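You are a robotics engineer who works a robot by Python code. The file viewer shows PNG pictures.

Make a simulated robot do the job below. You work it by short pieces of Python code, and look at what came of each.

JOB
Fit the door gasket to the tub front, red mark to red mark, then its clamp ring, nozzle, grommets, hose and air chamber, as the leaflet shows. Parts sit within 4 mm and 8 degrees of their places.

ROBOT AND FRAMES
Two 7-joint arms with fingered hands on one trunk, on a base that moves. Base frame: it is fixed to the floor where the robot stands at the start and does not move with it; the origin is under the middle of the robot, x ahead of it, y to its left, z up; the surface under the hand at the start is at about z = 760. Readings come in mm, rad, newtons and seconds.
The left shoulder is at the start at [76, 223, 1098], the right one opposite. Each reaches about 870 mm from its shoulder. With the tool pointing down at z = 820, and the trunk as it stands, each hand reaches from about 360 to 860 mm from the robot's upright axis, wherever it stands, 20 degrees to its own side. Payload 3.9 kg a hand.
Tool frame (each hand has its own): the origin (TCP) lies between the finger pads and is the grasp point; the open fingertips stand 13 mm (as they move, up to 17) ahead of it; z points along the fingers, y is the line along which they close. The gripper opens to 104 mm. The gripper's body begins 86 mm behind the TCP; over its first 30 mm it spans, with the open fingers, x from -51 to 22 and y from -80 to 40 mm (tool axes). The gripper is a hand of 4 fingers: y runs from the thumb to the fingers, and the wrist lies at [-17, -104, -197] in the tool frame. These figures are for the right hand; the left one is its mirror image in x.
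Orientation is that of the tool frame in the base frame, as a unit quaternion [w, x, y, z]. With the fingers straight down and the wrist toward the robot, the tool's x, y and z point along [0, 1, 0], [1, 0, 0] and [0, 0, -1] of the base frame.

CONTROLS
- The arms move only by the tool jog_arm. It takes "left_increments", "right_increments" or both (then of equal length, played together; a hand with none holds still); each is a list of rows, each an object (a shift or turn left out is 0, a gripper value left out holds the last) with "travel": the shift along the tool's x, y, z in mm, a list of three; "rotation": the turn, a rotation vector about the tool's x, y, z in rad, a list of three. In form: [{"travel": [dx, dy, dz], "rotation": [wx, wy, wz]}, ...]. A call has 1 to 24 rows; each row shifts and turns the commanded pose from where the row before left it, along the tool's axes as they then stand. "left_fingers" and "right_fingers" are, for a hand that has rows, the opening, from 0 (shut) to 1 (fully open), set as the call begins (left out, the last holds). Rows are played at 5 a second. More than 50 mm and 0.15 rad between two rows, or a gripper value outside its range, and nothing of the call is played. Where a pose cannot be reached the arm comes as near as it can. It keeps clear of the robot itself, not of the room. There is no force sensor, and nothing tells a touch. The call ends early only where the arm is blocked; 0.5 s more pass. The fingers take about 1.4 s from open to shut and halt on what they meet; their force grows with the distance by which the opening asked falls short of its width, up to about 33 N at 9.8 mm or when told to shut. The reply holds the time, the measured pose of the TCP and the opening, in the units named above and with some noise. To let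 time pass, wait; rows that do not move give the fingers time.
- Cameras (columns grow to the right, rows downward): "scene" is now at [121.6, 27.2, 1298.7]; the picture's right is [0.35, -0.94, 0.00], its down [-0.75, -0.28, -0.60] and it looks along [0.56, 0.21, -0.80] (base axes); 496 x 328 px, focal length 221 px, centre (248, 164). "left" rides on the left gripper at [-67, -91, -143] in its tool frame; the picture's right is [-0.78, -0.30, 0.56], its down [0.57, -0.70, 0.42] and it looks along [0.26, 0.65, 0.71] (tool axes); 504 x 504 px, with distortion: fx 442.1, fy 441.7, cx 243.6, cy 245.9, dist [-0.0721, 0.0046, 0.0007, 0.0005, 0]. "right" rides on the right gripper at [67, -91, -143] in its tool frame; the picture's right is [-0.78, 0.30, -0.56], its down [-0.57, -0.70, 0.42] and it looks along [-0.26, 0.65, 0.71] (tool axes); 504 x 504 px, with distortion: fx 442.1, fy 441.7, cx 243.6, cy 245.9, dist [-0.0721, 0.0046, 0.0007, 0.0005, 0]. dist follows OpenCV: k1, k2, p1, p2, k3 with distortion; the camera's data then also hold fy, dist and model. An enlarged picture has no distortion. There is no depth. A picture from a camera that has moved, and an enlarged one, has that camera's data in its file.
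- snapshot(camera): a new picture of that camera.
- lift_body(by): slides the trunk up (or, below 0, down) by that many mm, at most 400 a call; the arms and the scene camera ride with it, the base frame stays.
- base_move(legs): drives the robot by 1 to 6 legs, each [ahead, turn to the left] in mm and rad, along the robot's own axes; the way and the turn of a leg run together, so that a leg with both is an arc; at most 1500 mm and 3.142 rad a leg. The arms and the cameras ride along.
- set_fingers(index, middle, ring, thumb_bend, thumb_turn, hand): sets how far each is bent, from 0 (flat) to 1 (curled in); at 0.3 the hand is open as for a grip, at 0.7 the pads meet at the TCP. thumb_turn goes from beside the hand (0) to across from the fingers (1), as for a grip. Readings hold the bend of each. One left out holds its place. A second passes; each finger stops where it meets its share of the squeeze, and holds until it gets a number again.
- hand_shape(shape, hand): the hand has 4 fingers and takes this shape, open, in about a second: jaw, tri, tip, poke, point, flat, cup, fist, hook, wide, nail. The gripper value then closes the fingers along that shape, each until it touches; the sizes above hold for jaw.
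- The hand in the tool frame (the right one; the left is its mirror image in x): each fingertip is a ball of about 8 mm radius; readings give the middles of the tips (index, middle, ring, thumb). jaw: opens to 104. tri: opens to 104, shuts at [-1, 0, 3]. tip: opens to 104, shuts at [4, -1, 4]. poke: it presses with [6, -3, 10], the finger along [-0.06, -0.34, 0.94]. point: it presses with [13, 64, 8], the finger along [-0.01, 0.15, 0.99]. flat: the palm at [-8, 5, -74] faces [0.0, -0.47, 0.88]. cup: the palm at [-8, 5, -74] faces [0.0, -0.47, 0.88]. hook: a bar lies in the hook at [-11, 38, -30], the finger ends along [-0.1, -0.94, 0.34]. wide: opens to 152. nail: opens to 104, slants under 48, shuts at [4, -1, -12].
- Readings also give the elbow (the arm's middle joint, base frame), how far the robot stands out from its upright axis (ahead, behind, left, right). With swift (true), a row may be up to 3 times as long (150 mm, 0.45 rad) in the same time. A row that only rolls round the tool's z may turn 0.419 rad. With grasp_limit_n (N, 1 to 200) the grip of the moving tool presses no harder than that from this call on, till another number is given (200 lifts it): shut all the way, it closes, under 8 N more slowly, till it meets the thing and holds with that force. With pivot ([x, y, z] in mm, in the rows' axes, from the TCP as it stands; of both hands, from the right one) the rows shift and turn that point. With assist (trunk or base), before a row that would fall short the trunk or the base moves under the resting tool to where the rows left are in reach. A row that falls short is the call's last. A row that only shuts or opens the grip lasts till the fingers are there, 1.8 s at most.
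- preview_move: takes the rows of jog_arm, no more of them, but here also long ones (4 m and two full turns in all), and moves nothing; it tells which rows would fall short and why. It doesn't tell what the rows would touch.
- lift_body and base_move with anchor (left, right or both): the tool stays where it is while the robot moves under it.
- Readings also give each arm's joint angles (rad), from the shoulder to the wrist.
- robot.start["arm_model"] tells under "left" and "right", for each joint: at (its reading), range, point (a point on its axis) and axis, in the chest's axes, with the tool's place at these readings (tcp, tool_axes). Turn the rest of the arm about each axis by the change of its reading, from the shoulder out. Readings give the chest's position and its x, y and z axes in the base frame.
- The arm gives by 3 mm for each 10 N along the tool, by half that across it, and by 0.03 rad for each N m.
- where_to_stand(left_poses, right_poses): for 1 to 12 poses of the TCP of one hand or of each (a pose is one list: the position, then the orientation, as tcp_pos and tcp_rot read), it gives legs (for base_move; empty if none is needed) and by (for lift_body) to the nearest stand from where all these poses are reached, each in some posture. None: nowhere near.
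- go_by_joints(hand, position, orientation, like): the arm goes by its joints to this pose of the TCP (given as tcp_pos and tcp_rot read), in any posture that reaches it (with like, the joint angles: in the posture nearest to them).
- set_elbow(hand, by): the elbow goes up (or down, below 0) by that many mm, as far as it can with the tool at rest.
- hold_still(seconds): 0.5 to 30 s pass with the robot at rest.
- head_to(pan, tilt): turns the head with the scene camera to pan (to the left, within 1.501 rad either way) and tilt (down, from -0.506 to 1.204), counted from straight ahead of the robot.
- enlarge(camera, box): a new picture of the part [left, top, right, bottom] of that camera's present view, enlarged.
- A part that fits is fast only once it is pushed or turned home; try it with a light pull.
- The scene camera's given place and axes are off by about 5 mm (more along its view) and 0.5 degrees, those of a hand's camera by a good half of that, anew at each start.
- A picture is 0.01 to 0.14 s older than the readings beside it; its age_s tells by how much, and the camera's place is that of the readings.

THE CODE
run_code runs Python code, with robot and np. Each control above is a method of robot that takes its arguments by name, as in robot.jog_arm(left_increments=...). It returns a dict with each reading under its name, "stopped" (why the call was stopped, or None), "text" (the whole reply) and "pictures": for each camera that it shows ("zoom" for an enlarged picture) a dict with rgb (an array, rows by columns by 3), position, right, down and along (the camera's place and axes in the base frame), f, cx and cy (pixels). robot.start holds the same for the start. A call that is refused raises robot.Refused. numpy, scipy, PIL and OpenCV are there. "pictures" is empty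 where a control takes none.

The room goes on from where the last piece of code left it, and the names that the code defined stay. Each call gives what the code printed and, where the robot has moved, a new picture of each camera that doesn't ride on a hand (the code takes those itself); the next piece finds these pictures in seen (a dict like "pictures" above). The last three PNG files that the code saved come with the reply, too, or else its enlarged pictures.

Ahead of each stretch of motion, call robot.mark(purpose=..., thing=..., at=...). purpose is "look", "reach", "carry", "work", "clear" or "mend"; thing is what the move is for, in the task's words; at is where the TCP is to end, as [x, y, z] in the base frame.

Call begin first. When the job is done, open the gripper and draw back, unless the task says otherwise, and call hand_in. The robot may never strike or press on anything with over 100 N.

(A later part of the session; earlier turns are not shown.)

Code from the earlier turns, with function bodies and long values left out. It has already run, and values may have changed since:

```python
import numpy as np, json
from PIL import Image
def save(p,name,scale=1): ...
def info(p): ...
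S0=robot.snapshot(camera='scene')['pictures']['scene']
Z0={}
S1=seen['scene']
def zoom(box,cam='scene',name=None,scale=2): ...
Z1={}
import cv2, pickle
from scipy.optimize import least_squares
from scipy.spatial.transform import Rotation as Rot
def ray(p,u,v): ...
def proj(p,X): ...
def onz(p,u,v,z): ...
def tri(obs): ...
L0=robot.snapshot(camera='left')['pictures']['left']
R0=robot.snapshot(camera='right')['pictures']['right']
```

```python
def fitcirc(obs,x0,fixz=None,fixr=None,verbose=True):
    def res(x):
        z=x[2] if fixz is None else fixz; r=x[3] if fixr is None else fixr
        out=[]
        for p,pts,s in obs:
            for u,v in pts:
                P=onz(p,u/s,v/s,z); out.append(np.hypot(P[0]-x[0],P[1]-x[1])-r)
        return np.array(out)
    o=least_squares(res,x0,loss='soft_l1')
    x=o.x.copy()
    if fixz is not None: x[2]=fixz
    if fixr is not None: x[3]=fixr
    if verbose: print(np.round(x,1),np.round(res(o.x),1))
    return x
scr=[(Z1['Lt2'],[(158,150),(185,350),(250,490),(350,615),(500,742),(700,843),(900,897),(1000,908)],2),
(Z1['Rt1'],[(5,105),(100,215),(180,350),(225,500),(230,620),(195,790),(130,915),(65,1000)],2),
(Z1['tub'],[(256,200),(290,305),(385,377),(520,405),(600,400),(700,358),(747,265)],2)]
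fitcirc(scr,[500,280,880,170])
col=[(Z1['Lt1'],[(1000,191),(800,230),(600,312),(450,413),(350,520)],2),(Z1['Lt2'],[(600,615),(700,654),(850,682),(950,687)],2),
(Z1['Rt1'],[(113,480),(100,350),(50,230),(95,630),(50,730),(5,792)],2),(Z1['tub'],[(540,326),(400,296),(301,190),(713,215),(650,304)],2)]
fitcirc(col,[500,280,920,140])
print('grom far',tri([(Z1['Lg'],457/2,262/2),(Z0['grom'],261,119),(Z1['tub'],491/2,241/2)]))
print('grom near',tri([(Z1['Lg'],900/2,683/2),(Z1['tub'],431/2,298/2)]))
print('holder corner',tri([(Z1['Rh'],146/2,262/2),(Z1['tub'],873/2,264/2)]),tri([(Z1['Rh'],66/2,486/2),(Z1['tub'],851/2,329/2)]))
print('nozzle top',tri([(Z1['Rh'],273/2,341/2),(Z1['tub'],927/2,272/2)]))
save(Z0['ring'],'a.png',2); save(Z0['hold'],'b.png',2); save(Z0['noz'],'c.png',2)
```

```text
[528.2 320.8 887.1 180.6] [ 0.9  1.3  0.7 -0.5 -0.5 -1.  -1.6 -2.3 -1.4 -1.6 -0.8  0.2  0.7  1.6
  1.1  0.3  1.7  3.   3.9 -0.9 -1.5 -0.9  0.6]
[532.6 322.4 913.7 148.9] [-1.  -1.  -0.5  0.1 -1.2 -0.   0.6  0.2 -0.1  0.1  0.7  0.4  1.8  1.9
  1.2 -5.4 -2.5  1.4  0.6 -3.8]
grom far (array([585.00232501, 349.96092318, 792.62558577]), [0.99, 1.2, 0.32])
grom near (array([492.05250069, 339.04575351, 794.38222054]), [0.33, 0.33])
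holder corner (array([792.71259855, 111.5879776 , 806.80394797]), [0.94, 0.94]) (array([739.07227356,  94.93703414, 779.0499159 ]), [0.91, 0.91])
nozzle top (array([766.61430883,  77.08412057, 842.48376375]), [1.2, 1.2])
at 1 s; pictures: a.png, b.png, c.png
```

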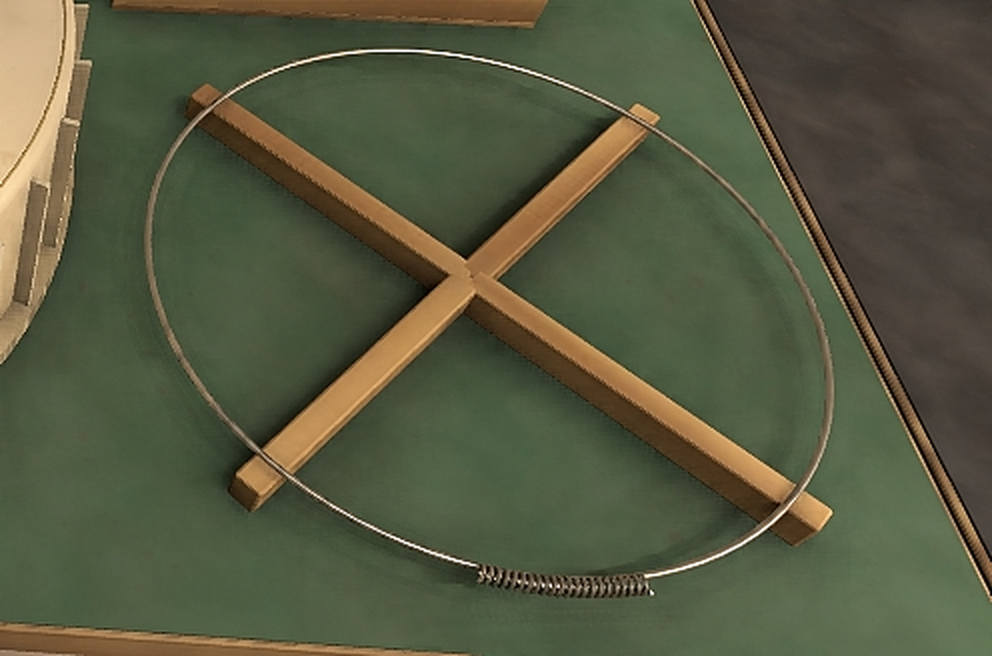

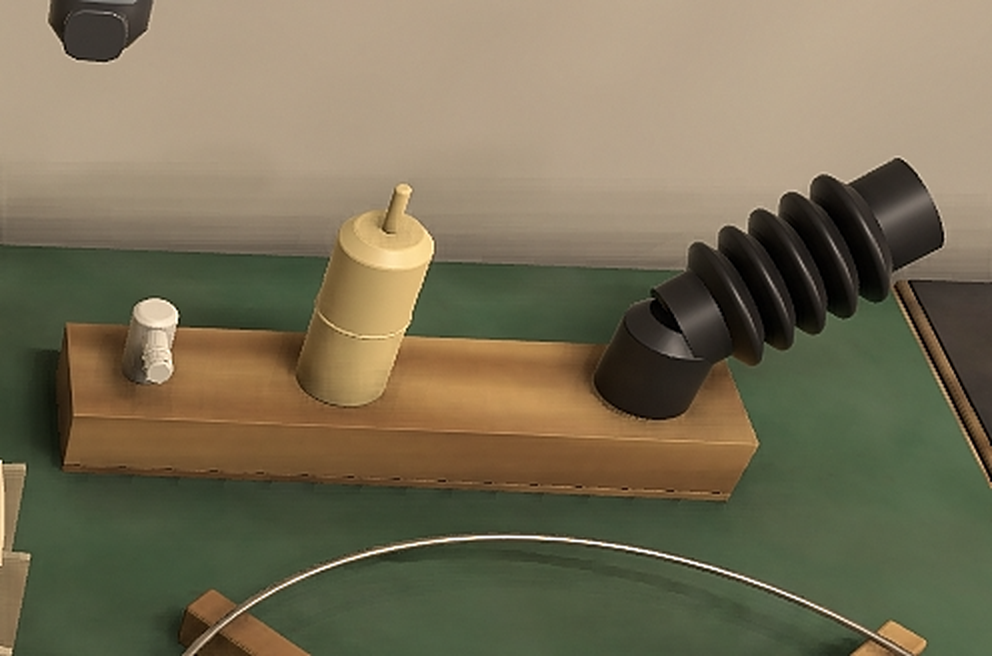

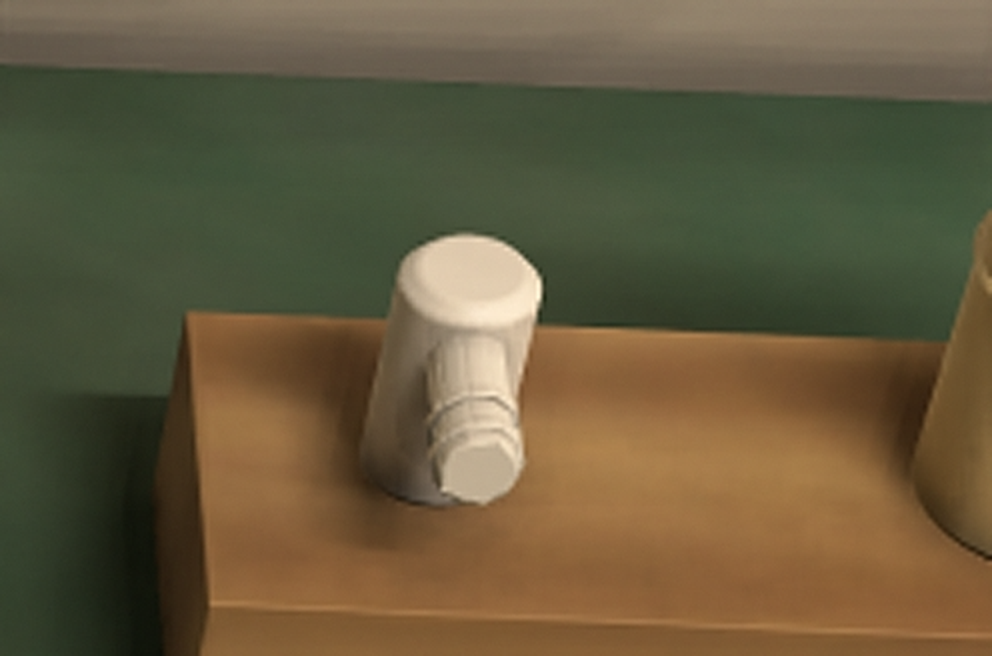

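```python
for z in (760,775):
    print(z,'edge',[np.round(onz(S0,u,v,z)[:2]).tolist() for u,v in [(70,217),(250,231),(461,243),(392,95)]], 'S1',[np.round(onz(S1,u,v,z)[:2]).tolist() for u,v in [(97,163),(170,208),(350,320),(110,140)]])
g=Z1['gask']
for z in (760,770,780):
    fitcirc([(g,[(290,602),(400,596),(500,572),(600,527),(700,452)],2)],[480,760,z,170],fixz=z)
for z in (840,850,860,870,880):
    fitcirc([(g,[(320,402),(400,393),(500,360),(600,298),(655,235),(665,180),(640,118),(580,77),(480,58),(400,58)],2)],[480,760,z,140],fixz=z)
print('gmark',tri([(g,697/2,236/2),(S0,99.5,121.5)]))
print('tubmark',[np.round(onz(Z1['tub'],u/2,v/2,887),1) for u,v in [(334,386),(381,367),(385,412)]])
print('sockets',[np.round(onz(Z1['tub'],u/2,v/2,912),1) for u,v in [(219,215),(654,408)]])
rp=[(400,49),(250,82),(152,200),(200,390),(330,508),(450,561),(720,555),(815,455),(825,340),(740,190),(600,98)]
for z in (780,790,800): fitcirc([(Z0['ring'],rp,2)],[560,-130,z,170],fixz=z)
print(tri([(Z0['ring'],207/2,84/2),(Z1['Rh'],212/2,808/2)]))
print(tri([(Z0['hold'],67/2,324/2),(Z1['Rh'],146/2,262/2)]),tri([(Z0['hold'],63/2,470/2),(Z1['Rh'],66/2,486/2)]),tri([(Z0['hold'],726/2,499/2),(Z1['Rh'],852/2,776/2)]))
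print(json.dumps(robot.start['arm_model']['left']))
```

```text
760 edge [[178.0, 541.0], [308.0, 92.0], [460.0, -393.0], [1029.0, -245.0]] S1 [[83.0, 880.0], [192.0, 518.0], [342.0, 10.0], [164.0, 996.0]]
775 edge [[177.0, 526.0], [303.0, 91.0], [451.0, -381.0], [1003.0, -238.0]] S1 [[84.0, 858.0], [189.0, 506.0], [336.0, 11.0], [162.0, 971.0]]
[326.5 754.6 760.  186.1] [-0.2  0.2  0.2 -0.5  0.2]
[322.6 742.2 770.  182.7] [-0.2  0.2  0.2 -0.5  0.2]
[318.6 729.7 780.  179.4] [-0.2  0.2  0.2 -0.5  0.2]
[328.3 763.  840.  148.4] [-0.4  1.3  0.3 -1.1  0.  -1.3  0.6  2.6 -0.3 -0.4]
[323.6 748.2 850.  145.3] [-0.4  1.3  0.3 -1.1  0.  -1.3  0.6  2.5 -0.3 -0.4]
[318.9 733.4 860.  142.1] [-0.4  1.3  0.3 -1.1  0.  -1.2  0.6  2.5 -0.3 -0.4]
[314.2 718.7 870.  139. ] [-0.4  1.3  0.3 -1.1  0.  -1.2  0.6  2.4 -0.3 -0.4]
[309.5 703.9 880.  135.9] [-0.4  1.2  0.3 -1.   0.  -1.2  0.6  2.4 -0.3 -0.4]
gmark (array([460.59067404, 673.93505846, 806.429402  ]), [0.43, 0.43])
tubmark [array([323.9, 280.5, 887. ]), array([356.2, 271.5, 887. ]), array([334.1, 246.3, 887. ])]
sockets [array([350.1, 430. , 912. ]), array([438., 136., 912.])]
[ 599.2 -138.3  780.   174. ] [ 0.1 -2.2 -1.1  0.8  1.2  0.5 -0.8 -2.7 -0.5  4.2  1. ]
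[ 590.  -135.1  790.   170.6] [ 0.1 -2.2 -1.1  0.8  1.2  0.5 -0.8 -2.6 -0.5  4.1  0.9]
[ 580.8 -131.9  800.   167.3] [ 0.1 -2.1 -1.   0.8  1.2  0.4 -0.7 -2.6 -0.5  4.   0.9]
(array([676.69089824,  24.44546222, 792.36240483]), [1.0, 1.0])
(array([790.99624894, 111.45147874, 809.35426134]), [1.31, 1.31]) (array([739.6869957 ,  94.96800801, 778.29563642]), [0.85, 0.85]) (array([ 819.50198775, -158.58270736,  774.44433278]), [2.85, 2.85])
{"at": [0.31154, 1.10514, 0.62745, 2.14326, 1.26187, -2.00852, 0.3536], "range": [[-1.15192, 2.96706], [-0.40143, 2.56563], [-2.56563, 2.56563], [0.03491, 2.51327], [-2.86234, 2.86234], [-2.00713, 2.00713], [-3.00197, 3.00197]], "point": [[69.8, 153.4, 0.1], [76.1, 222.6, 1.1], [94.6, 299.2, -35.1], [156.7, 484.0, -97.4], [218.5, 475.1, -3.2], [333.6, 460.1, 206.7], [366.7, 460.1, 162.7]], "axis": [[0.0, -0.9553, -0.2957], [0.9518, -0.0906, 0.293], [-0.2125, -0.8837, 0.417], [0.7379, -0.4249, -0.5244], [-0.4234, 0.3137, -0.8499], [-0.2765, -0.9381, -0.2086], [-0.6019, -0.0002, 0.7985]], "slides": [false, false, false, false, false, false, false], "tcp": [438.1, 443.3, 10.1], "tool_axes": [[-0.0001, 1.0, 0.0001], [1.0, 0.0001, 0.0002], [0.0002, 0.0001, -1.0]]}
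at 1 s; pictures: none, as the robot has not moved
```

```python
Z1['sockL']=zoom([225-16,161-14,225+26,161+14],name='a.png')
Z1['sockR']=zoom([341-27,214-16,341+27,214+20],name='b.png')
Z1['gside']=zoom([160,110,235,160],name='c.png')
Z1['grom']=zoom([268,158,318,192])
Z1['mark']=zoom([240,192,290,226])
Z1['hold']=zoom([390,160,496,230])
```

```text
at 1 s; pictures: a.png, b.png, c.png
```

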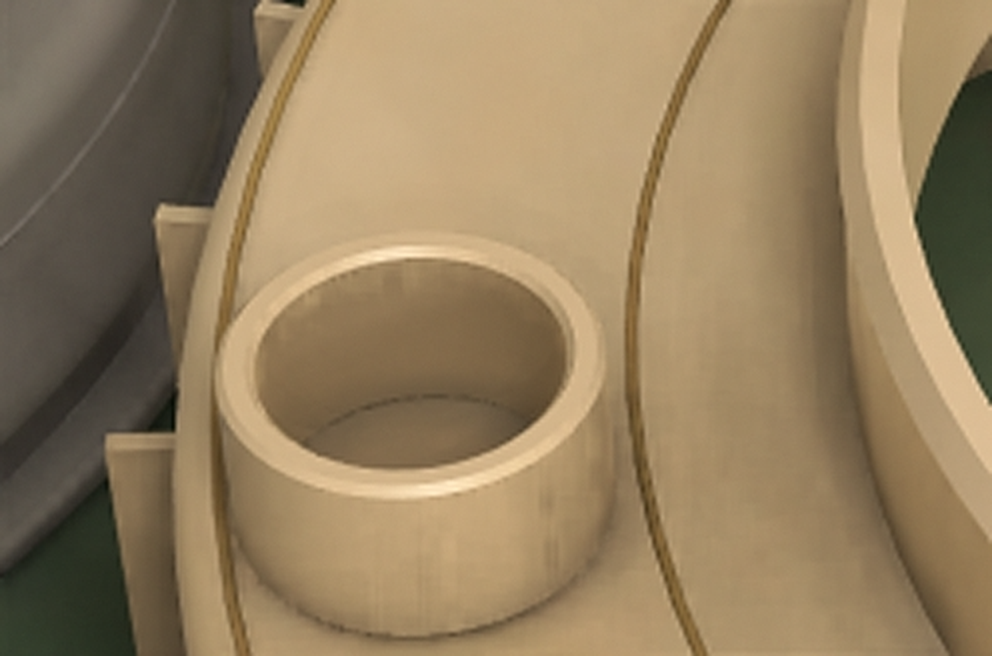

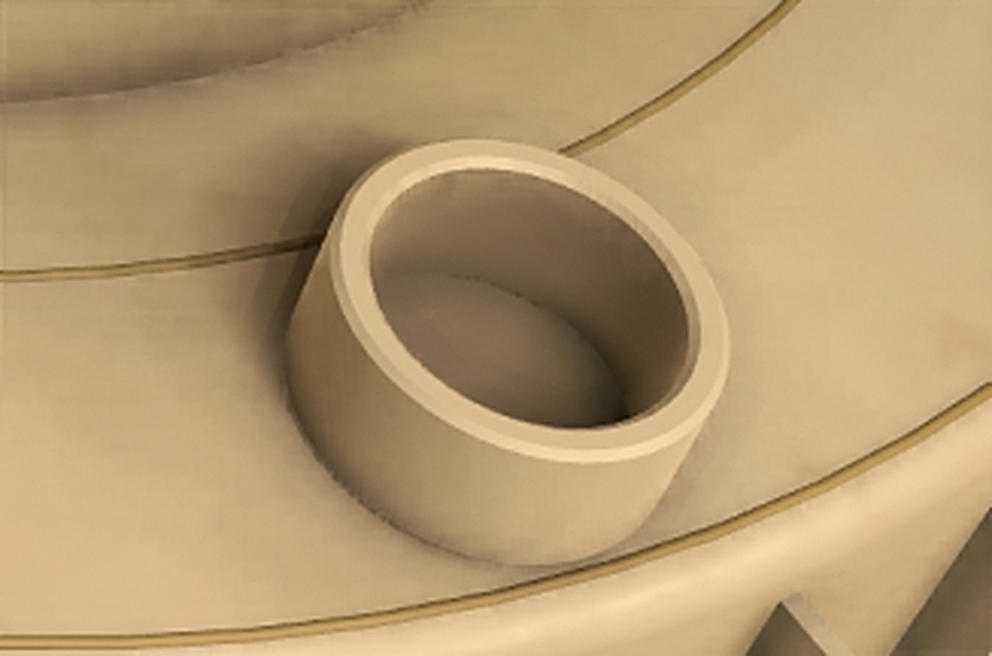

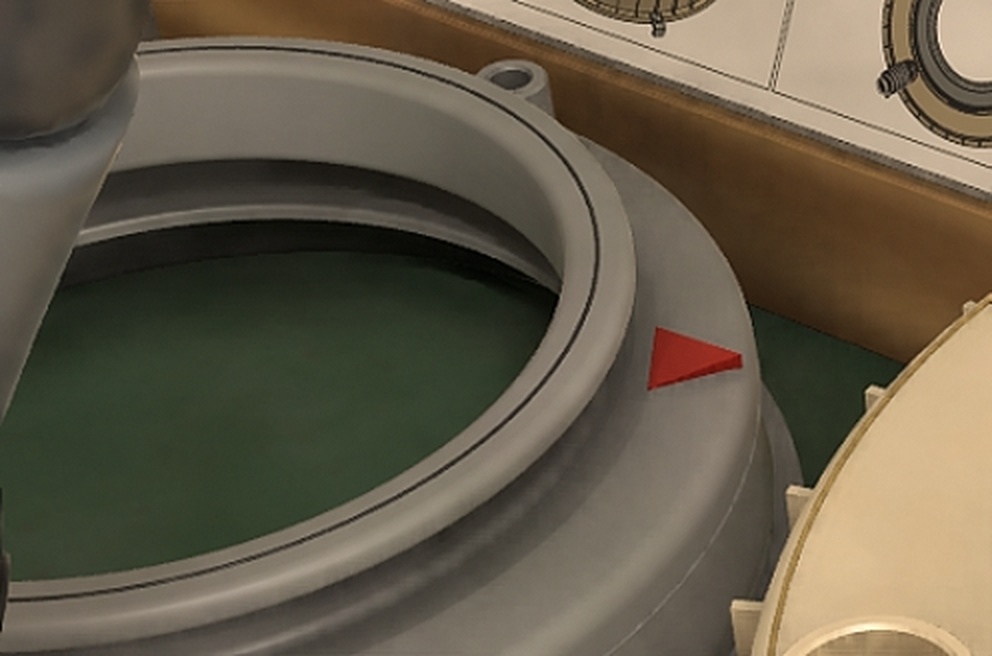

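```python
from scipy import ndimage as ndi
from PIL import ImageDraw
P={}; PRI={}; OBS=[]
def par(n,v,s=None):
    P[n]=float(v)
    if s is not None: PRI[n]=(float(v),s)
for c,st,sr in [('scene',5,0.009),('left',3,0.005),('right',3,0.005)]:
    for i in range(3):
        par(f'{c}_t{i}',0,st*(1.3 if i==2 else 0.8)); par(f'{c}_r{i}',0,sr*0.8)
def tag(p,c): p['cam']=c; return p
for k,p in Z0.items(): tag(p,'scene')
for k,p in Z1.items(): tag(p,'left' if k[0]=='L' else 'right' if k[0]=='R' else 'scene')
tag(S0,'scene');tag(S1,'scene');tag(L0,'left');tag(R0,'right')
def cor(p,Q=None):
    Q=P if Q is None else Q; c=p['cam']
    M=np.stack([p['right'],p['down'],p['along']],1).astype(float)
    U,_,Vt=np.linalg.svd(M); M=U@Vt
    M2=M@Rot.from_rotvec([Q[f'{c}_r{i}'] for i in range(3)]).as_matrix()
    q=dict(p); q['position']=np.array(p['position'],float)+M@np.array([Q[f'{c}_t{i}'] for i in range(3)])
    q['right'],q['down'],q['along']=M2.T
    return q
def val(e,Q): return eval(e,{'np':np},Q) if isinstance(e,str) else e
def cpts(c,th): return np.stack([c[0]+c[3]*np.cos(th),c[1]+c[3]*np.sin(th),c[2]+0*th],1)
def cres(q,c,uv,th=None):
    if th is None:
        T=np.linspace(0,2*np.pi,360,endpoint=False); X=cpts(c,T); W=proj(q,X)
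        W[(X-q['position'])@q['along']<20]=1e6
        th=T[np.argmin(((uv[:,None]-W[None])**2).sum(2),1)]
    for _ in range(2):
        a=proj(q,cpts(c,th)); t=(proj(q,cpts(c,th+1e-4))-a)/1e-4
        th=th+np.clip(((uv-a)*t).sum(1)/(t*t).sum(1),-.2,.2)
    X=cpts(c,th); a=proj(q,X); t=(proj(q,cpts(c,th+1e-4))-a); t/=np.linalg.norm(t,axis=1)[:,None]
    d=(uv-a); dep=(X-q['position'])@q['along']
    return (d[:,0]*t[:,1]-d[:,1]*t[:,0])*dep/q['f'],th
def oc(p,circ,pts,s=2,w=1,name=''): OBS.append(dict(k='c',p=p,e=circ,uv=np.array(pts,float)/s,w=w,name=name or str(circ)))
def op(p,pt,uv,s=2,w=1,name=''): OBS.append(dict(k='p',p=p,e=pt,uv=np.array([uv],float)/s,w=w,name=name or str(pt)))
def ores(o,Q,cache):
    i=id(o['p'])
    if i not in cache: cache[i]=cor(o['p'],Q)
    q=cache[i]; v=[val(e,Q) for e in o['e']]
    if o['k']=='c':
        r,th=cres(q,v,o['uv'],o.get('th')); o['_th']=th; return r
    dep=(np.array(v)-q['position'])@q['along']
    return ((o['uv']-proj(q,v))*dep/q['f']).ravel()
def solve(free=None,obs=None,show=True,rep=True,rounds=2):
    obs=OBS if obs is None else obs
    names=list(P) if free is None else list(free)
    def f(x):
        Q=dict(P); Q.update(zip(names,x)); cache={}
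        out=[ores(o,Q,cache)*o['w']/0.5*min(1,np.sqrt(8/len(o['uv']))) for o in obs]
        out.append([(Q[n]-PRI[n][0])/PRI[n][1] if n in PRI else (Q[n]-x0[i])/300 for i,n in enumerate(names)])
        return np.concatenate(out)
    for _ in range(rounds):
        for o in obs:
            o.pop('th',None); ores(o,P,{}); 
            if o['k']=='c': o['th']=o['_th']
        x0=np.array([P[n] for n in names])
        xs=np.array([0.002 if n[-3:-1]=='_r' and n[-1] in '012' else 1 for n in names])
        s=least_squares(f,x0,loss='soft_l1',f_scale=2,x_scale=xs,max_nfev=30,diff_step=None)
        P.update(zip(names,map(float,s.x)))
    sd=np.sqrt(np.diag(np.linalg.pinv(s.jac.T@s.jac)))
    if show: print(', '.join(f'{n}={P[n]:.4f}±{d:.4f}' if xs[i]<1 else f'{n}={P[n]:.1f}±{d:.1f}' for i,(n,d) in enumerate(zip(names,sd))))
    if rep:
        for o in obs:
            r=ores(o,P,{})
            if rep=='all' or np.sqrt((r**2).mean())>0.6: print(o['p']['cam'],o['name'],len(r),'rms %.2f mean %.2f'%(np.sqrt((r**2).mean()),r.mean()))
def snap(p,circ,pol=0,k=4,n=120,th=None,thr=3,ch=None):
    # pol: +1 brighter outside, -1 darker outside, 0 either, 'd' dark line, 'b' bright line
    q=cor(p); c=[val(e,P) for e in circ]
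    T=np.linspace(0,2*np.pi,n,endpoint=False) if th is None else np.radians(np.linspace(th[0],th[1],n))
    X=cpts(c,T); a=proj(q,X); t=proj(q,cpts(c,T+1e-4))-a; t/=np.linalg.norm(t,axis=1)[:,None]
    N=np.stack([t[:,1],-t[:,0]],1); c2=list(c); c2[3]+=0.1
    N*=np.sign(((proj(q,cpts(c2,T))-a)*N).sum(1))[:,None]
    im=p['rgb'].astype(float); g=im.mean(2) if ch is None else im@np.array(ch,float)
    g=ndi.gaussian_filter(g,0.7); H,W=g.shape; ss=np.arange(-k-1,k+1.01,0.25); out=[]
    for i in range(n):
        if (X[i]-q['position'])@q['along']<20 or not(k+3<a[i,0]<W-k-3 and k+3<a[i,1]<H-k-3): continue
        pr=np.mean([ndi.map_coordinates(g,[a[i,1]+ss*N[i,1]+j*t[i,1]-.5,a[i,0]+ss*N[i,0]+j*t[i,0]-.5],order=1) for j in(-1,0,1)],0)
        if pol in('d','b'): sc=ndi.gaussian_filter1d(pr,4,order=2)*16*(1 if pol=='d' else -1)
        else:
            d=ndi.gaussian_filter1d(pr,2,order=1)*4; sc=np.abs(d) if pol==0 else d*pol
        j=4+np.argmax(sc[4:-4])
        if sc[j]>thr and 4<j<len(ss)-5: out.append(a[i]+ss[j]*N[i])
    return np.array(out)
def overlay(p,name,circs=(),pts=(),uvs=(),scale=2,lines=()):
    q=cor(p); im=Image.fromarray(p['rgb']); im=im.resize((int(im.width*scale),int(im.height*scale)),Image.LANCZOS); d=ImageDraw.Draw(im)
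    cols=['cyan','magenta','yellow','lime','red','blue','white','orange']
    for i,c in enumerate(circs):
        c=[val(e,P) for e in c]; X=cpts(c,np.linspace(0,2*np.pi,360 if c[3]>60 else 90)); W=proj(q,X)*scale
        for w,x in zip(W,X):
            if (x-q['position'])@q['along']>20 and abs(w).max()<1e4: d.rectangle([w[0]-.7,w[1]-.7,w[0]+.7,w[1]+.7],fill=cols[i%8])
    for i,x in enumerate(pts):
        w=proj(q,[val(e,P) for e in x])[0]*scale; d.line([w[0]-6,w[1],w[0]+6,w[1]],fill=cols[i%8]); d.line([w[0],w[1]-6,w[0],w[1]+6],fill=cols[i%8])
    for i,(a,b) in enumerate(lines):
        w=proj(q,[a,b])*scale; d.line(w.ravel().tolist(),fill=cols[i%8])
    for U in uvs:
        for w in np.atleast_2d(U)*scale:
            if len(w): d.ellipse([w[0]-2,w[1]-2,w[0]+2,w[1]+2],outline='red')
    if name: im.save(name)
    return im
par('tz',760,3)
for n,v in dict(tx=531,ty=322,zt=880,rs=181,rs2=238,zc=910,rc=149,slx=350,sly=430,srx=438,sry=136,zs=900,rsi=18,rso=22.5,g1x=587,g1y=350,g2x=494,g2y=339,zg=785,rgi=13,rgo=24,rb=250).items(): par(n,v)
C_scr=('tx','ty','zt','rs'); C_scr2=('tx','ty','zt','rs2'); C_col=('tx','ty','zc','rc')
for p,pts,s in scr: oc(p,C_scr,pts)
for p,pts,s in col[:3]: oc(p,C_col,pts)
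oc(Z1['tub'],C_col,[(540,326),(301,190),(713,215)])
oc(Z1['sockL'],C_scr,[(722,2),(660,140),(632,300),(650,500),(700,650)]); oc(Z1['sockR'],C_scr,[(5,276),(200,261),(600,136),(785,4)])
oc(Z1['sockL'],C_scr2,[(328,2),(260,160),(228,310),(222,500),(240,650)]); oc(Z1['sockR'],C_scr2,[(5,643),(300,622),(650,556),(985,391)])
oc(Z1['Rt1'],C_scr2,[(113,2),(250,150),(365,330),(428,560),(425,740),(343,1000)])
oc(Z1['Lt2'],C_scr2,[(40,20),(17,230),(45,500),(100,620),(340,912),(450,1000)])
oc(Z1['sockL'],('slx','sly','zs','rsi'),[(257,370),(410,468),(567,350),(300,440),(520,435)])
oc(Z1['sockR'],('srx','sry','zs','rsi'),[(371,260),(420,362),(580,428),(660,400),(688,335)])
oc(Z1['sockL'],('slx','sly','zt','rso'),[(410,636),(300,610),(540,595),(245,560)])
oc(Z1['sockR'],('srx','sry','zt','rso'),[(290,400),(350,495),(450,550),(540,565),(610,549)])
oc(Z1['Lt2'],('slx','sly','zs','rsi'),[(880,946),(820,968),(950,972),(796,1003)],w=.5)
op(Z1['Lg'],('g1x','g1y','zg'),(457,262),w=.5); op(Z0['grom'],('g1x','g1y','zg'),(261,119),s=1,w=.5); op(Z1['Lg'],('g2x','g2y','zg'),(900,683),w=.5);op(Z1['tub'],('g2x','g2y','zg'),(431,298),w=.3)
for n,v in dict(h1x=800,h1y=111,h1z=795,h2x=745,h2y=95,h3x=825,h3y=-160).items(): par(n,v)
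op(Z1['Rh'],('h1x','h1y','h1z'),(146,262));op(Z0['hold'],('h1x','h1y','h1z'),(67,324));op(Z1['tub'],('h1x','h1y','h1z'),(873,264),w=.5)
op(Z1['Rh'],('h2x','h2y','tz'),(66,486));op(Z0['hold'],('h2x','h2y','tz'),(63,470));op(Z1['Rh'],('h2x','h2y','h1z'),(106,440));op(Z0['hold'],('h2x','h2y','h1z'),(74,414))
op(Z1['Lt1'],('h2x','h2y','h1z'),(953,21),w=.01)
op(Z0['hold'],('h3x','h3y','tz'),(726,499));op(Z1['Rh'],('h3x','h3y','tz'),(852,776),w=.1);op(Z0['hold'],('h3x','h3y','h1z'),(759,444))
import time; t0=time.time()
solve(rep='all'); print(time.time()-t0)
```

```text
scene_t0=5.1±2.2, scene_r0=-0.0038±0.0031, scene_t1=3.5±2.7, scene_r1=-0.0055±0.0032, scene_t2=4.1±1.7, scene_r2=0.0003±0.0025, left_t0=-0.5±2.0, left_r0=0.0011±0.0031, left_t1=0.7±1.9, left_r1=0.0058±0.0035, left_t2=-3.1±2.1, left_r2=-0.0004±0.0035, right_t0=-0.4±1.9, right_r0=-0.0003±0.0033, right_t1=0.1±1.8, right_r1=0.0024±0.0032, right_t2=-4.3±2.2, right_r2=-0.0013±0.0033, tz=759.9±2.7, tx=529.5±2.6, ty=321.1±2.2, zt=880.4±2.9, rs=181.5±1.1, rs2=231.4±1.4, zc=915.4±2.9, rc=148.6±0.9, slx=352.6±1.9, sly=429.6±2.4, srx=441.5±2.2, sry=133.3±1.7, zs=902.6±2.9, rsi=17.8±0.2, rso=22.3±0.5, g1x=583.7±3.2, g1y=347.1±2.5, g2x=491.3±2.7, g2y=336.1±2.4, zg=787.1±3.5, rgi=13.0±300.0, rgo=24.0±300.0, rb=250.0±300.0, h1x=807.1±3.9, h1y=111.3±2.4, h1z=788.8±2.7, h2x=750.9±3.6, h2y=94.2±2.2, h3x=829.0±4.1, h3y=-164.4±3.1
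left ('tx', 'ty', 'zt', 'rs') 8 rms 0.32 mean 0.07
right ('tx', 'ty', 'zt', 'rs') 8 rms 0.51 mean 0.24
scene ('tx', 'ty', 'zt', 'rs') 7 rms 1.49 mean -0.80
left ('tx', 'ty', 'zc', 'rc') 5 rms 0.57 mean 0.24
left ('tx', 'ty', 'zc', 'rc') 4 rms 0.30 mean -0.09
right ('tx', 'ty', 'zc', 'rc') 6 rms 0.61 mean -0.29
scene ('tx', 'ty', 'zc', 'rc') 3 rms 0.50 mean 0.49
scene ('tx', 'ty', 'zt', 'rs') 5 rms 0.21 mean -0.08
scene ('tx', 'ty', 'zt', 'rs') 4 rms 0.08 mean 0.07
scene ('tx', 'ty', 'zt', 'rs2') 5 rms 0.25 mean 0.09
scene ('tx', 'ty', 'zt', 'rs2') 4 rms 0.43 mean 0.08
right ('tx', 'ty', 'zt', 'rs2') 6 rms 0.30 mean -0.05
left ('tx', 'ty', 'zt', 'rs2') 6 rms 1.64 mean -0.51
scene ('slx', 'sly', 'zs', 'rsi') 5 rms 0.19 mean -0.03
scene ('srx', 'sry', 'zs', 'rsi') 5 rms 0.06 mean -0.02
scene ('slx', 'sly', 'zt', 'rso') 4 rms 0.35 mean 0.08
scene ('srx', 'sry', 'zt', 'rso') 5 rms 0.18 mean -0.03
left ('slx', 'sly', 'zs', 'rsi') 4 rms 0.29 mean 0.19
left ('g1x', 'g1y', 'zg') 2 rms 0.29 mean -0.29
scene ('g1x', 'g1y', 'zg') 2 rms 0.42 mean 0.30
left ('g2x', 'g2y', 'zg') 2 rms 0.20 mean 0.17
scene ('g2x', 'g2y', 'zg') 2 rms 0.94 mean -0.64
right ('h1x', 'h1y', 'h1z') 2 rms 0.13 mean -0.12
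scene ('h1x', 'h1y', 'h1z') 2 rms 0.13 mean 0.12
scene ('h1x', 'h1y', 'h1z') 2 rms 0.26 mean 0.07
right ('h2x', 'h2y', 'tz') 2 rms 0.21 mean 0.13
scene ('h2x', 'h2y', 'tz') 2 rms 0.05 mean 0.04
right ('h2x', 'h2y', 'h1z') 2 rms 0.24 mean -0.05
scene ('h2x', 'h2y', 'h1z') 2 rms 0.18 mean -0.15
left ('h2x', 'h2y', 'h1z') 2 rms 37.03 mean -31.48
scene ('h3x', 'h3y', 'tz') 2 rms 0.20 mean -0.17
right ('h3x', 'h3y', 'tz') 2 rms 1.23 mean 1.10
scene ('h3x', 'h3y', 'h1z') 2 rms 0.19 mean 0.16
13.960699796676636
at 1 s; pictures: none, as the robot has not moved
```

```python
OBS[:]=[o for o in OBS if not(o['k']=='c' and o['e'] in (C_scr,C_scr2,C_col)) and o['w']>0.05]
def add(p,c,pol,k=3,n=120,th=None,thr=3,w=1,ch=None,keep=0.7,maxn=24):
    U=snap(p,c,pol,k,n,th,thr,ch)
    if len(U)<3: print('none',c); return np.zeros((0,2))
    r,t=cres(cor(p),[val(e,P) for e in c],U)
    A=np.stack([np.ones_like(t),np.cos(t),np.sin(t)],1)
    s=least_squares(lambda x:np.r_[A@x-r,0.05*x],np.zeros(3),loss='cauchy',f_scale=0.2)
    U=U[np.abs(A@s.x-r)<keep]
    if len(U)>maxn: U=U[np.linspace(0,len(U)-1,maxn).astype(int)]
    oc(p,c,U,s=1,w=w); return U
UU={}
for nm in ['Lt1','Lt2','Rt1','Rt2','tub','sockL','sockR','mark']:
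    UU[nm]=[add(Z1[nm],C_scr,'d',k=4,n=360 if nm in('sockL','sockR','mark') else 120,thr=1.2),add(Z1[nm],C_scr2,'d',k=4,n=360 if nm in('sockL','sockR','mark') else 120,thr=1.2)]
for nm in ['tubL','tubR']:
    add(Z0[nm],C_scr,'d',thr=1.2,th=(120,300)); add(Z0[nm],C_scr2,'d',thr=1.2,th=(120,300)); add(Z0[nm],C_col,1,thr=5)
for nm in ['Lt1','Lt2','Rt1','Rt2','tub']: UU[nm].append(add(Z1[nm],C_col,1,thr=5))
G1i=('g1x','g1y','zg-0.8','rgi'); G2i=('g2x','g2y','zg-0.8','rgi')
OBS[:]=[o for o in OBS if not(o['k']=='p' and o['e'][2]=='zg')]
oc(Z1['Lg'],G1i,[(371,270),(400,321),(450,337),(510,316),(540,255),(520,210),(465,191),(400,214)])
oc(Z1['Lg'],G2i,[(793,680),(830,749),(900,775),(970,753),(895,596),(825,621),(965,618)])
oc(Z0['grom'],G1i,[(231,124),(258,142),(290,117),(262,100),(240,137),(280,135)],s=1)
oc(Z0['grom'],G2i,[(150,274),(185,251),(214,269),(165,256)],s=1)
solve()
overlay(Z1['tub'],'a.png',[C_scr,C_scr2,C_col,('tx','ty','tz',245)],uvs=UU['tub'])
overlay(Z0['grom'],'b.png',[G1i,('g1x','g1y','zg-0.8',23.5),('g1x','g1y','zg-8',23.5),('g1x','g1y','tz',16),G2i])
overlay(Z1['Lg'],'c.png',[G1i,('g1x','g1y','zg-0.8',23.5),('g1x','g1y','zg-8',23.5),('g1x','g1y','tz','rgi'),G2i,('g2x','g2y','zg-0.8',23.5),('g2x','g2y','tz','rgi')])
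```

```text
scene_t0=4.6±0.8, scene_r0=-0.0036±0.0009, scene_t1=3.0±1.4, scene_r1=-0.0065±0.0019, scene_t2=3.9±1.3, scene_r2=0.0029±0.0018, left_t0=-0.2±1.8, left_r0=-0.0005±0.0022, left_t1=1.1±1.6, left_r1=0.0018±0.0023, left_t2=-3.1±1.8, left_r2=0.0007±0.0028, right_t0=0.4±1.6, right_r0=0.0004±0.0030, right_t1=-0.0±1.7, right_r1=-0.0000±0.0024, right_t2=-3.8±1.5, right_r2=0.0006±0.0031, tz=759.3±2.6, tx=529.7±2.2, ty=322.5±1.8, zt=880.3±2.4, rs=182.0±0.8, rs2=231.9±1.0, zc=914.4±2.3, rc=149.0±0.6, slx=352.4±1.7, sly=431.3±2.0, srx=440.6±1.8, sry=134.2±1.4, zs=902.6±2.4, rsi=17.8±0.2, rso=22.3±0.5, g1x=585.7±2.5, g1y=349.7±2.0, g2x=492.0±2.1, g2y=338.2±1.8, zg=785.0±2.7, rgi=13.3±0.1, rgo=24.0±300.0, rb=250.0±300.0, h1x=807.7±3.7, h1y=112.1±2.1, h1z=788.3±2.5, h2x=751.6±3.3, h2y=95.1±2.0, h3x=828.5±3.7, h3y=-163.8±2.7
scene ('h1x', 'h1y', 'h1z') 2 rms 1.16 mean 0.27
right ('h3x', 'h3y', 'tz') 2 rms 1.00 mean 0.64
at 1 s; pictures: a.png, b.png, c.png
```

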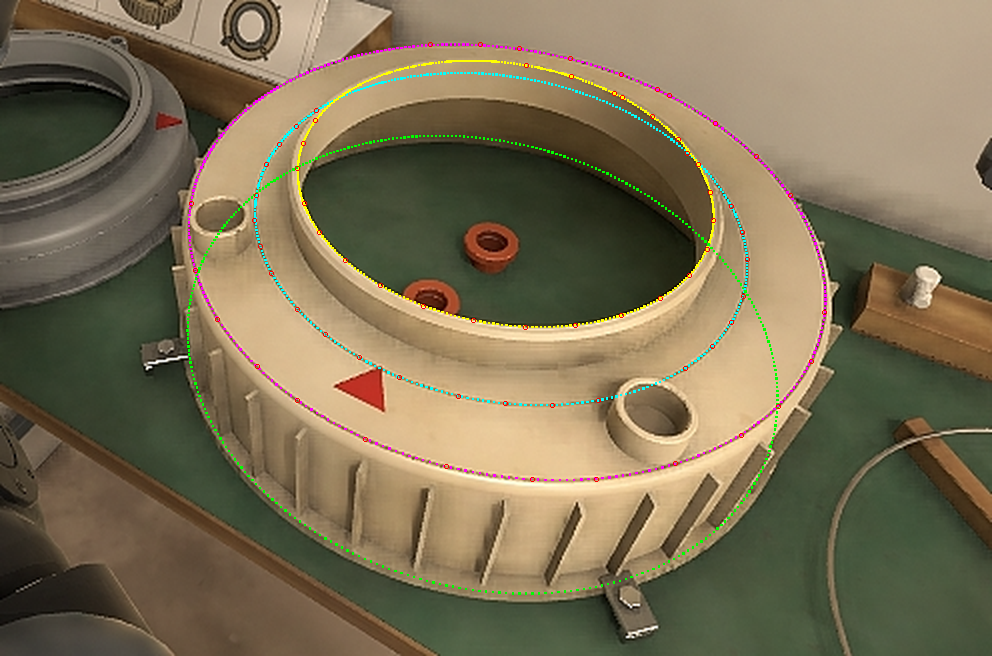

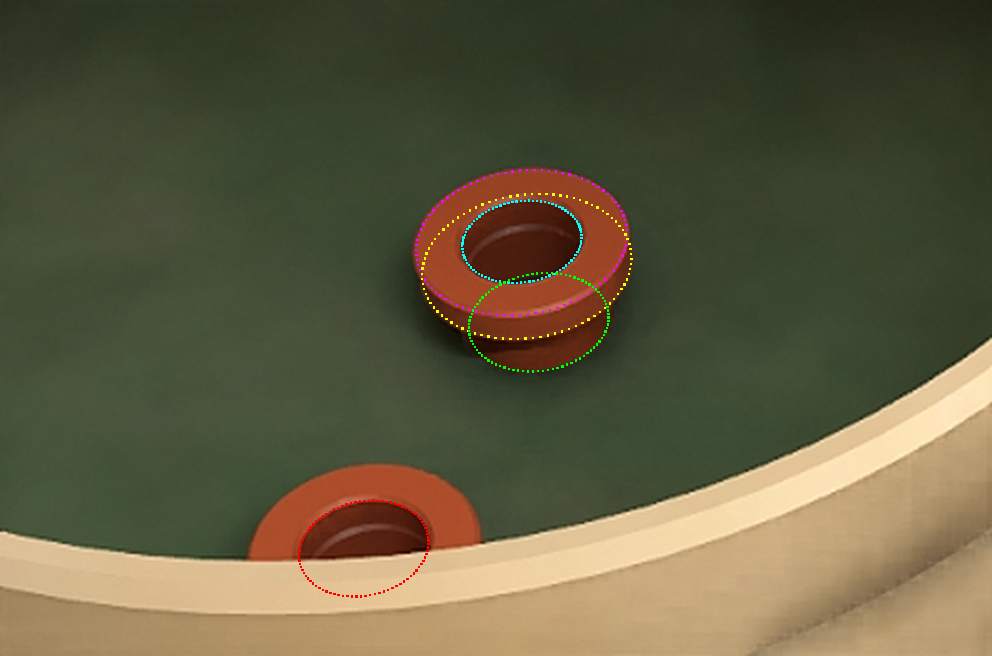

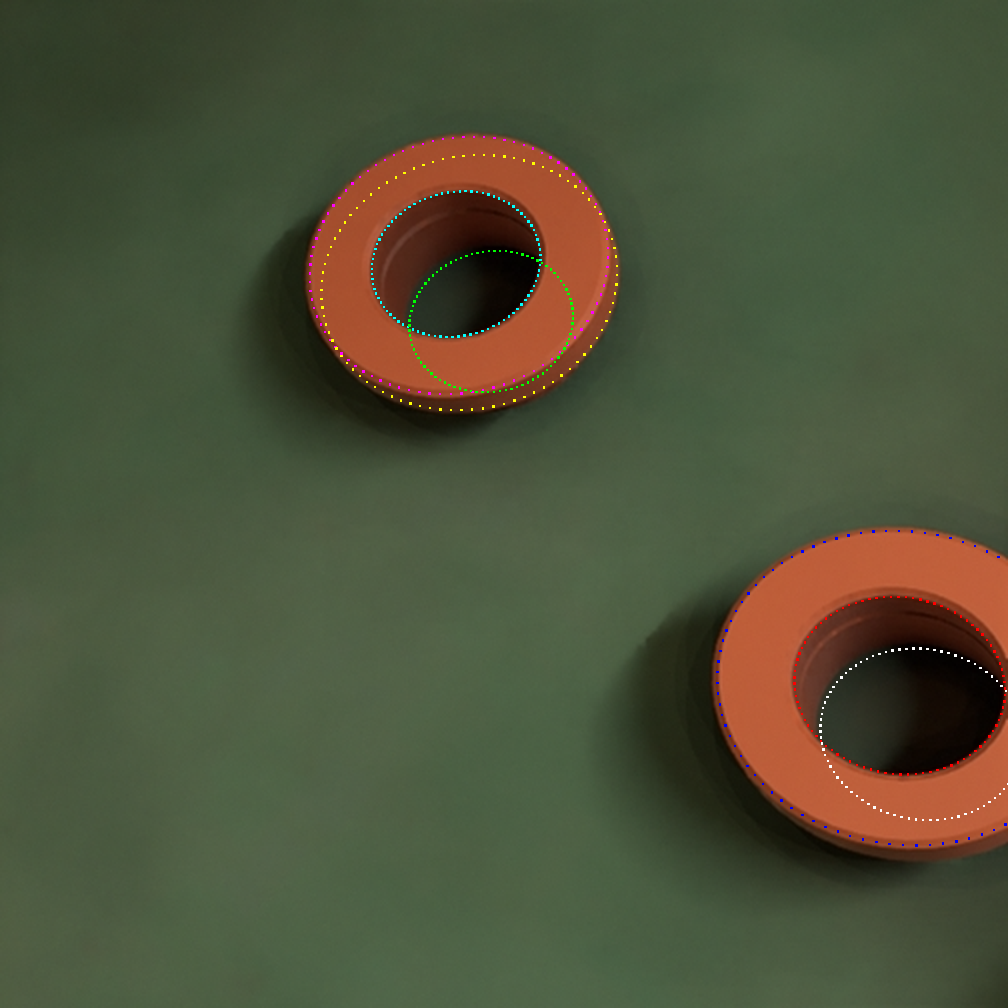

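```python
for n,v in dict(kx=326,ky=750,kz=848,kr=135,kfr=183,ksz=795,ksr=170,kiz=815,kir=122).items(): par(n,v)
K_top=('kx','ky','kz','kr'); K_fl=('kx','ky','tz','kfr'); K_seam=('kx','ky','ksz','ksr'); K_in=('kx','ky','kiz','kir')
gs=Z1['gside']; g=Z1['gask']
oc(gs,K_top,[(150,53),(250,48),(400,65),(500,104),(570,170),(597,250),(580,325),(500,423),(400,497),(250,562),(100,594),(15,599)])
oc(g,K_fl,[(290,602),(400,596),(500,572),(600,527),(700,452)]); oc(gs,K_fl,[(765,385),(795,445),(802,480)])
oc(g,K_seam,[(330,513),(440,501),(540,469),(620,424),(690,356)]); oc(gs,K_seam,[(620,647),(700,556),(745,470),(760,400)],w=.5)
oc(gs,K_in,[(110,173),(250,158),(400,176),(500,225),(550,276)])
KN=['kx','ky','kz','kr','kfr','ksz','ksr','kiz','kir']
solve(free=KN,obs=OBS[-6:],rep='all')
def az(X,c): return np.degrees(np.arctan2(X[1]-c[1],X[0]-c[0])), np.hypot(X[0]-c[0],X[1]-c[1])
kc=(P['kx'],P['ky']); tc=(P['tx'],P['ty'])
for z in (815,820,825,830):
    print(z,[np.round(az(onz(cor(gs),u/2,v/2,z),kc),1) for u,v in [(742,353),(657,328),(648,390)]])
for z in (835,840,845,850): print('boss',z,np.round(az(onz(cor(gs),511/2,76/2,z),kc),1))
print('tubmark',[np.round(az(onz(cor(Z1['tub']),u/2,v/2,P['zt']+.5),tc),1) for u,v in [(334,386),(381,367),(385,412)]])
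print('sockets',az((P['slx'],P['sly']),tc),az((P['srx'],P['sry']),tc))
overlay(g,'a.png',[K_top,K_fl,K_seam,K_in,('kx','ky','kz-5','kr+9')])
save(Z1['mark'],'b.png',2)
for n,v in dict(wx=598,wy=-138,wz=781,wr=173).items(): par(n,v)
W_c=('wx','wy','wz','wr')
oc(Z0['ring'],W_c,rp,w=.3); oc(Z1['Rh'],W_c,[(75,1002),(200,887),(350,816),(500,797),(650,830),(775,892)])
solve(free=['wx','wy','wz','wr'],obs=OBS[-2:],rep='all')
overlay(Z0['ring'],'c.png',[W_c])
wc=(P['wx'],P['wy'])
print('spring',[np.round(az(onz(cor(Z0['ring']),u/2,v/2,P['wz']),wc),1) for u,v in [(477,572),(650,585)]])
print('cross',[np.round(az(onz(cor(Z0['ring']),u/2,v/2,P['wz']-2),wc),1) for u,v in [(199,92),(649,110),(822,522),(248,483),(472,277)]])
```

```text
kx=324.3±0.4, ky=739.9±0.9, kz=852.4±0.5, kr=128.4±0.5, kfr=177.6±0.7, ksz=802.6±1.2, ksr=167.3±1.3, kiz=820.2±1.0, kir=116.8±1.0
scene ('kx', 'ky', 'kz', 'kr') 12 rms 0.45 mean 0.04
scene ('kx', 'ky', 'tz', 'kfr') 5 rms 0.75 mean -0.06
scene ('kx', 'ky', 'tz', 'kfr') 3 rms 0.20 mean 0.02
scene ('kx', 'ky', 'ksz', 'ksr') 5 rms 0.94 mean 0.20
scene ('kx', 'ky', 'ksz', 'ksr') 4 rms 0.57 mean -0.33
scene ('kx', 'ky', 'kiz', 'kir') 5 rms 0.33 mean -0.00
815 [array([-33.6, 164.5]), array([-27.2, 141.4]), array([-39.3, 138.5])]
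820 [array([-36., 165.]), array([-30.1, 141.4]), array([-42.1, 139.9])]
825 [array([-38.4, 165.8]), array([-33. , 141.7]), array([-44.7, 141.7])]
830 [array([-40.7, 166.8]), array([-35.8, 142.4]), array([-47.3, 143.7])]
boss 835 [ 18.7 161.5]
boss 840 [ 16.5 155.4]
boss 845 [ 14.1 149.7]
boss 850 [ 11.5 144.2]
tubmark [array([-168.2,  210. ]), array([-163.3,  181. ]), array([-158.4,  210.1])]
sockets (np.float64(148.47244975751227), np.float64(208.04833418075674)) (np.float64(-115.3445813034496), np.float64(208.30766123503597))
wx=586.8±1.5, wy=-135.2±1.2, wz=783.9±2.5, wr=169.3±0.6
scene ('wx', 'wy', 'wz', 'wr') 11 rms 1.20 mean 0.06
right ('wx', 'wy', 'wz', 'wr') 6 rms 0.36 mean -0.04
spring [array([-175.3,  171.6]), array([-150.5,  173. ])]
cross [array([ 62.6, 181.5]), array([-28.6, 182.4]), array([-119.4,  182.9]), array([151.5, 184.4]), array([-172.6,    1.6])]
at 1 s; pictures: a.png, b.png, c.png
```

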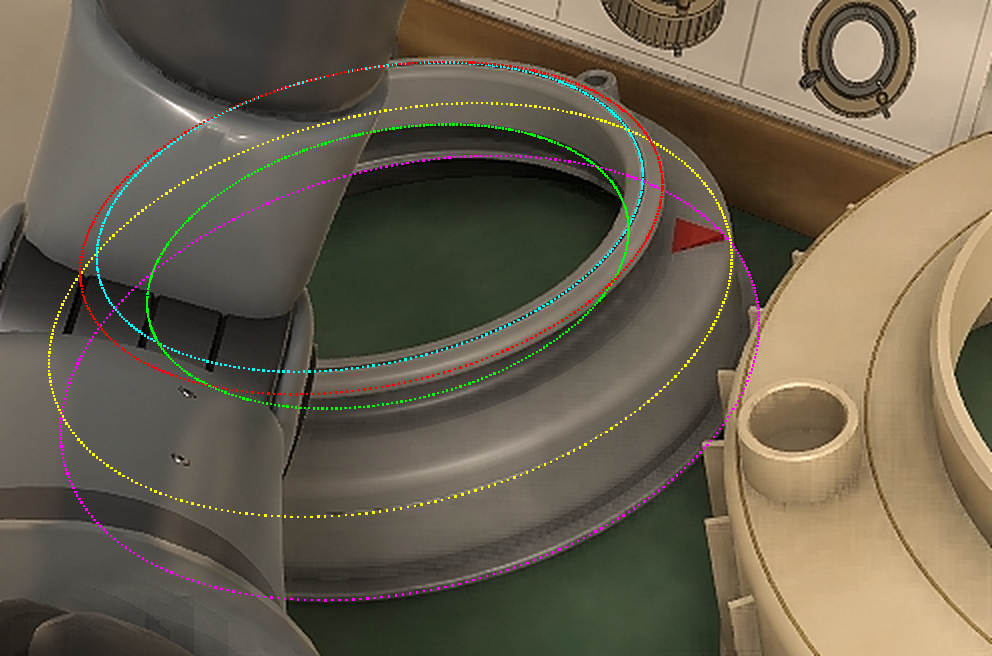

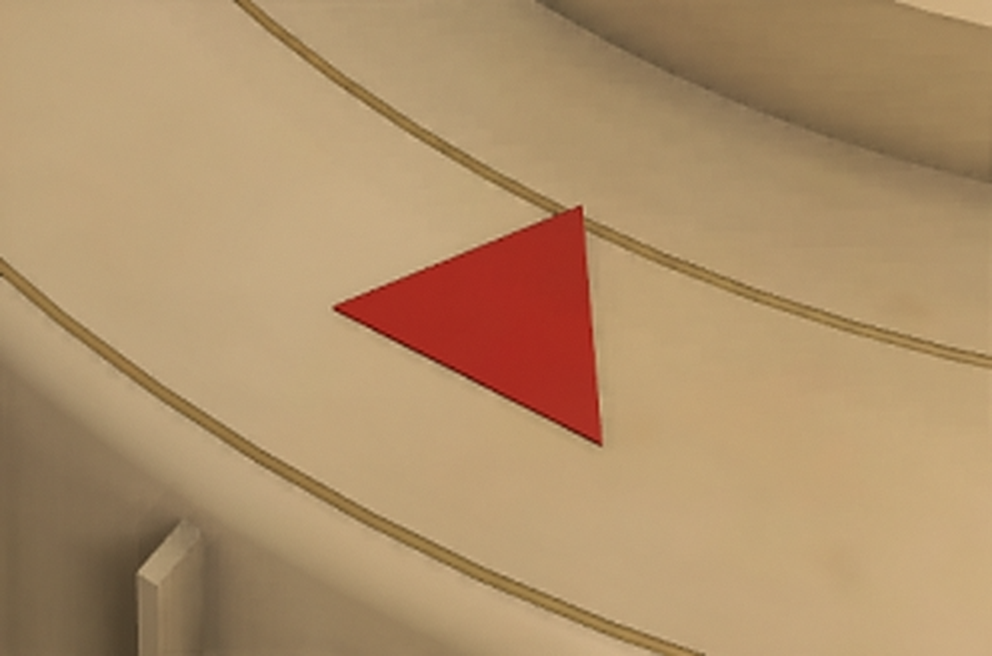

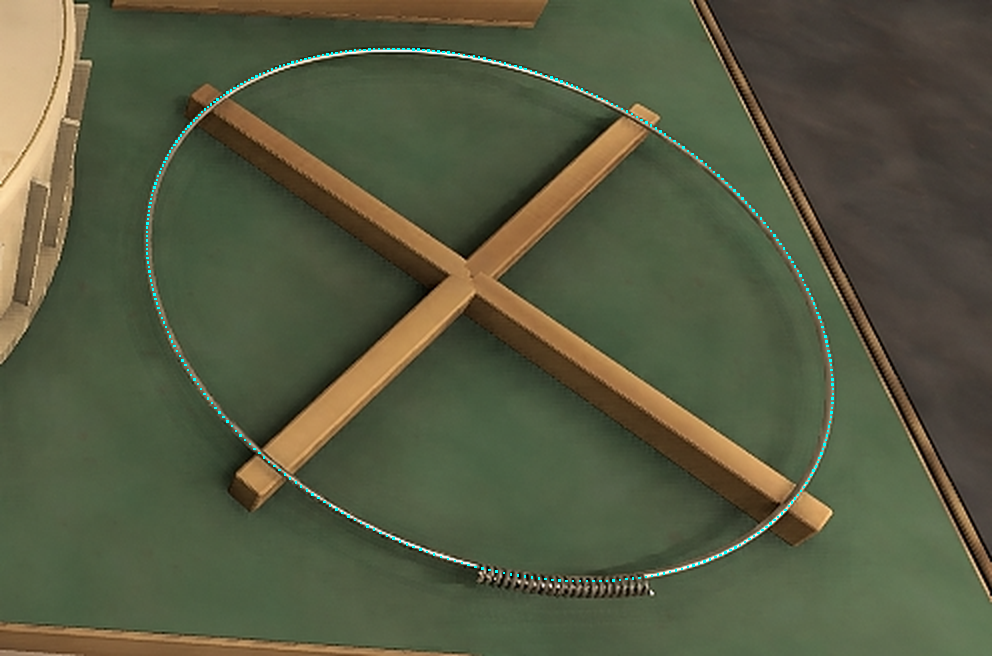

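```python
AM=robot.start['arm_model']
R0m=np.array([[0,1,0],[1,0,0],[0,0,-1.]])
def Rz(d): return Rot.from_euler('z',d,degrees=True).as_matrix()
def Rx(d): return Rot.from_euler('x',d,degrees=True).as_matrix()
def Ry(d): return Rot.from_euler('y',d,degrees=True).as_matrix()
def ori(yaw,pitch=0,roll=0): return Rz(yaw)@R0m@Rx(pitch)@Ry(roll)
def rod(a,t):
    K=np.array([[0,-a[2],a[1]],[a[2],0,-a[0]],[-a[1],a[0],0]]); return np.eye(3)+np.sin(t)*K+(1-np.cos(t))*K@K
ARM={}
for h in AM:
    m=AM[h]; ax=np.array(m['axis']); ax/=np.linalg.norm(ax,axis=1)[:,None]
    ARM[h]=dict(q0=np.array(m['at']),lim=np.array(m['range']),pt=np.array(m['point']),ax=ax,tcp=np.array(m['tcp']),R=np.array(m['tool_axes']).T)
def fk(h,q):
    m=ARM[h]; R=np.eye(3); t=np.zeros(3); pts=[]; axs=[]
    for i in range(7):
        p=R@m['pt'][i]+t; a=R@m['ax'][i]; pts.append(p); axs.append(a)
        Ri=rod(a,q[i]-m['q0'][i]); R=Ri@R; t=Ri@(t-p)+p
    return R@m['tcp']+t,R@m['R'],np.array(pts),np.array(axs)
def ik(h,p,R,q,it=60,center=0.15):
    m=ARM[h]; q=np.array(q,float); lo,hi=m['lim'].T; mid=(lo+hi)/2; half=(hi-lo)/2
    for k in range(it):
        pp,RR,pts,axs=fk(h,q)
        e=np.r_[(p-pp)/300,Rot.from_matrix(R@RR.T).as_rotvec()]
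        J=np.vstack([np.cross(axs,pp-pts).T/300,axs.T])
        Ji=J.T@np.linalg.inv(J@J.T+1e-3*np.eye(6))
        u=(q-mid)/half; g=-u**5
        dq=Ji@e+((np.eye(7)-np.linalg.pinv(J)@J)@g*center if k<it-6 else 0)
        n=np.abs(dq).max(); dq*=min(1,0.3/max(n,1e-9)); q=np.clip(q+dq,lo,hi)
    pp,RR,pts,axs=fk(h,q)
    err=np.linalg.norm(p-pp)+300*np.linalg.norm(Rot.from_matrix(R@RR.T).as_rotvec())
    return q,err,np.minimum(q-lo,hi-q),pts
def tochest(p,R,base):
    x,y,hd,cz=base; M=Rz(hd).T
    return M@(np.array(p,float)-[x,y,cz]),M@R
TH=16.7
def T2B(a,l): return (Rz(TH)@[a,l,0])[:2]
def B2T(x,y): return (Rz(-TH)@[x,y,0])[:2]
print('tub',B2T(*tc),'gasket',B2T(*kc),'ring',B2T(*wc),'g1',B2T(P['g1x'],P['g1y']),'g2',B2T(P['g2x'],P['g2y']))
print('edge',[np.round(B2T(*onz(cor(S0),u,v,760)[:2])) for u,v in [(70,217),(250,231),(461,243),(392,95)]])
# yaw range at typical places (robot frame)
for h,sg in [('left',1)]:
  for (x,y) in [(450,100),(550,150),(700,100),(550,-50),(550,300)]:
    for dz in (-150,-300,-400):
        out=[]
        for direction in (range(-30,-181,-15),range(-15,121,15)):
            q=ik(h,np.array([x,y,dz]),ori(-30),ARM[h]['q0'])[0]; o=[]
            for yaw in direction:
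                q,e,mg,_=ik(h,np.array([x,y,dz]),ori(yaw),q,it=25)
                o.append((yaw,e<2 and mg.min()>0.05))
            out+=o
        ok=sorted(y_ for y_,b in out if b)
        print(h,x,y,dz,(ok[0],ok[-1],len(ok)) if ok else None)
```

```text
tub [600.05340979 156.63902659] gasket [523.23646288 615.49392565] ring [ 523.20824145 -298.15680234] g1 [661.44471765 166.65802995] g2 [568.41996757 182.54587682]
edge [array([323., 464.]), array([318.,  -1.]), array([ 324., -501.]), array([ 897., -519.])]
left 450 100 -150 (-180, 75, 12)
left 450 100 -300 (-180, 60, 17)
left 450 100 -400 (-180, 75, 18)
left 550 150 -150 (-165, 105, 19)
left 550 150 -300 (-180, 90, 17)
left 550 150 -400 (-180, 90, 19)
left 700 100 -150 (-90, 90, 13)
left 700 100 -300 (-90, 90, 13)
left 700 100 -400 (-75, 75, 11)
left 550 -50 -150 (-165, 105, 19)
left 550 -50 -300 (-180, 90, 19)
left 550 -50 -400 (-150, 105, 17)
left 550 300 -150 (-135, 120, 18)
left 550 300 -300 (-180, 105, 18)
left 550 300 -400 (-180, 120, 21)
at 1 s; pictures: none, as the robot has not moved
```

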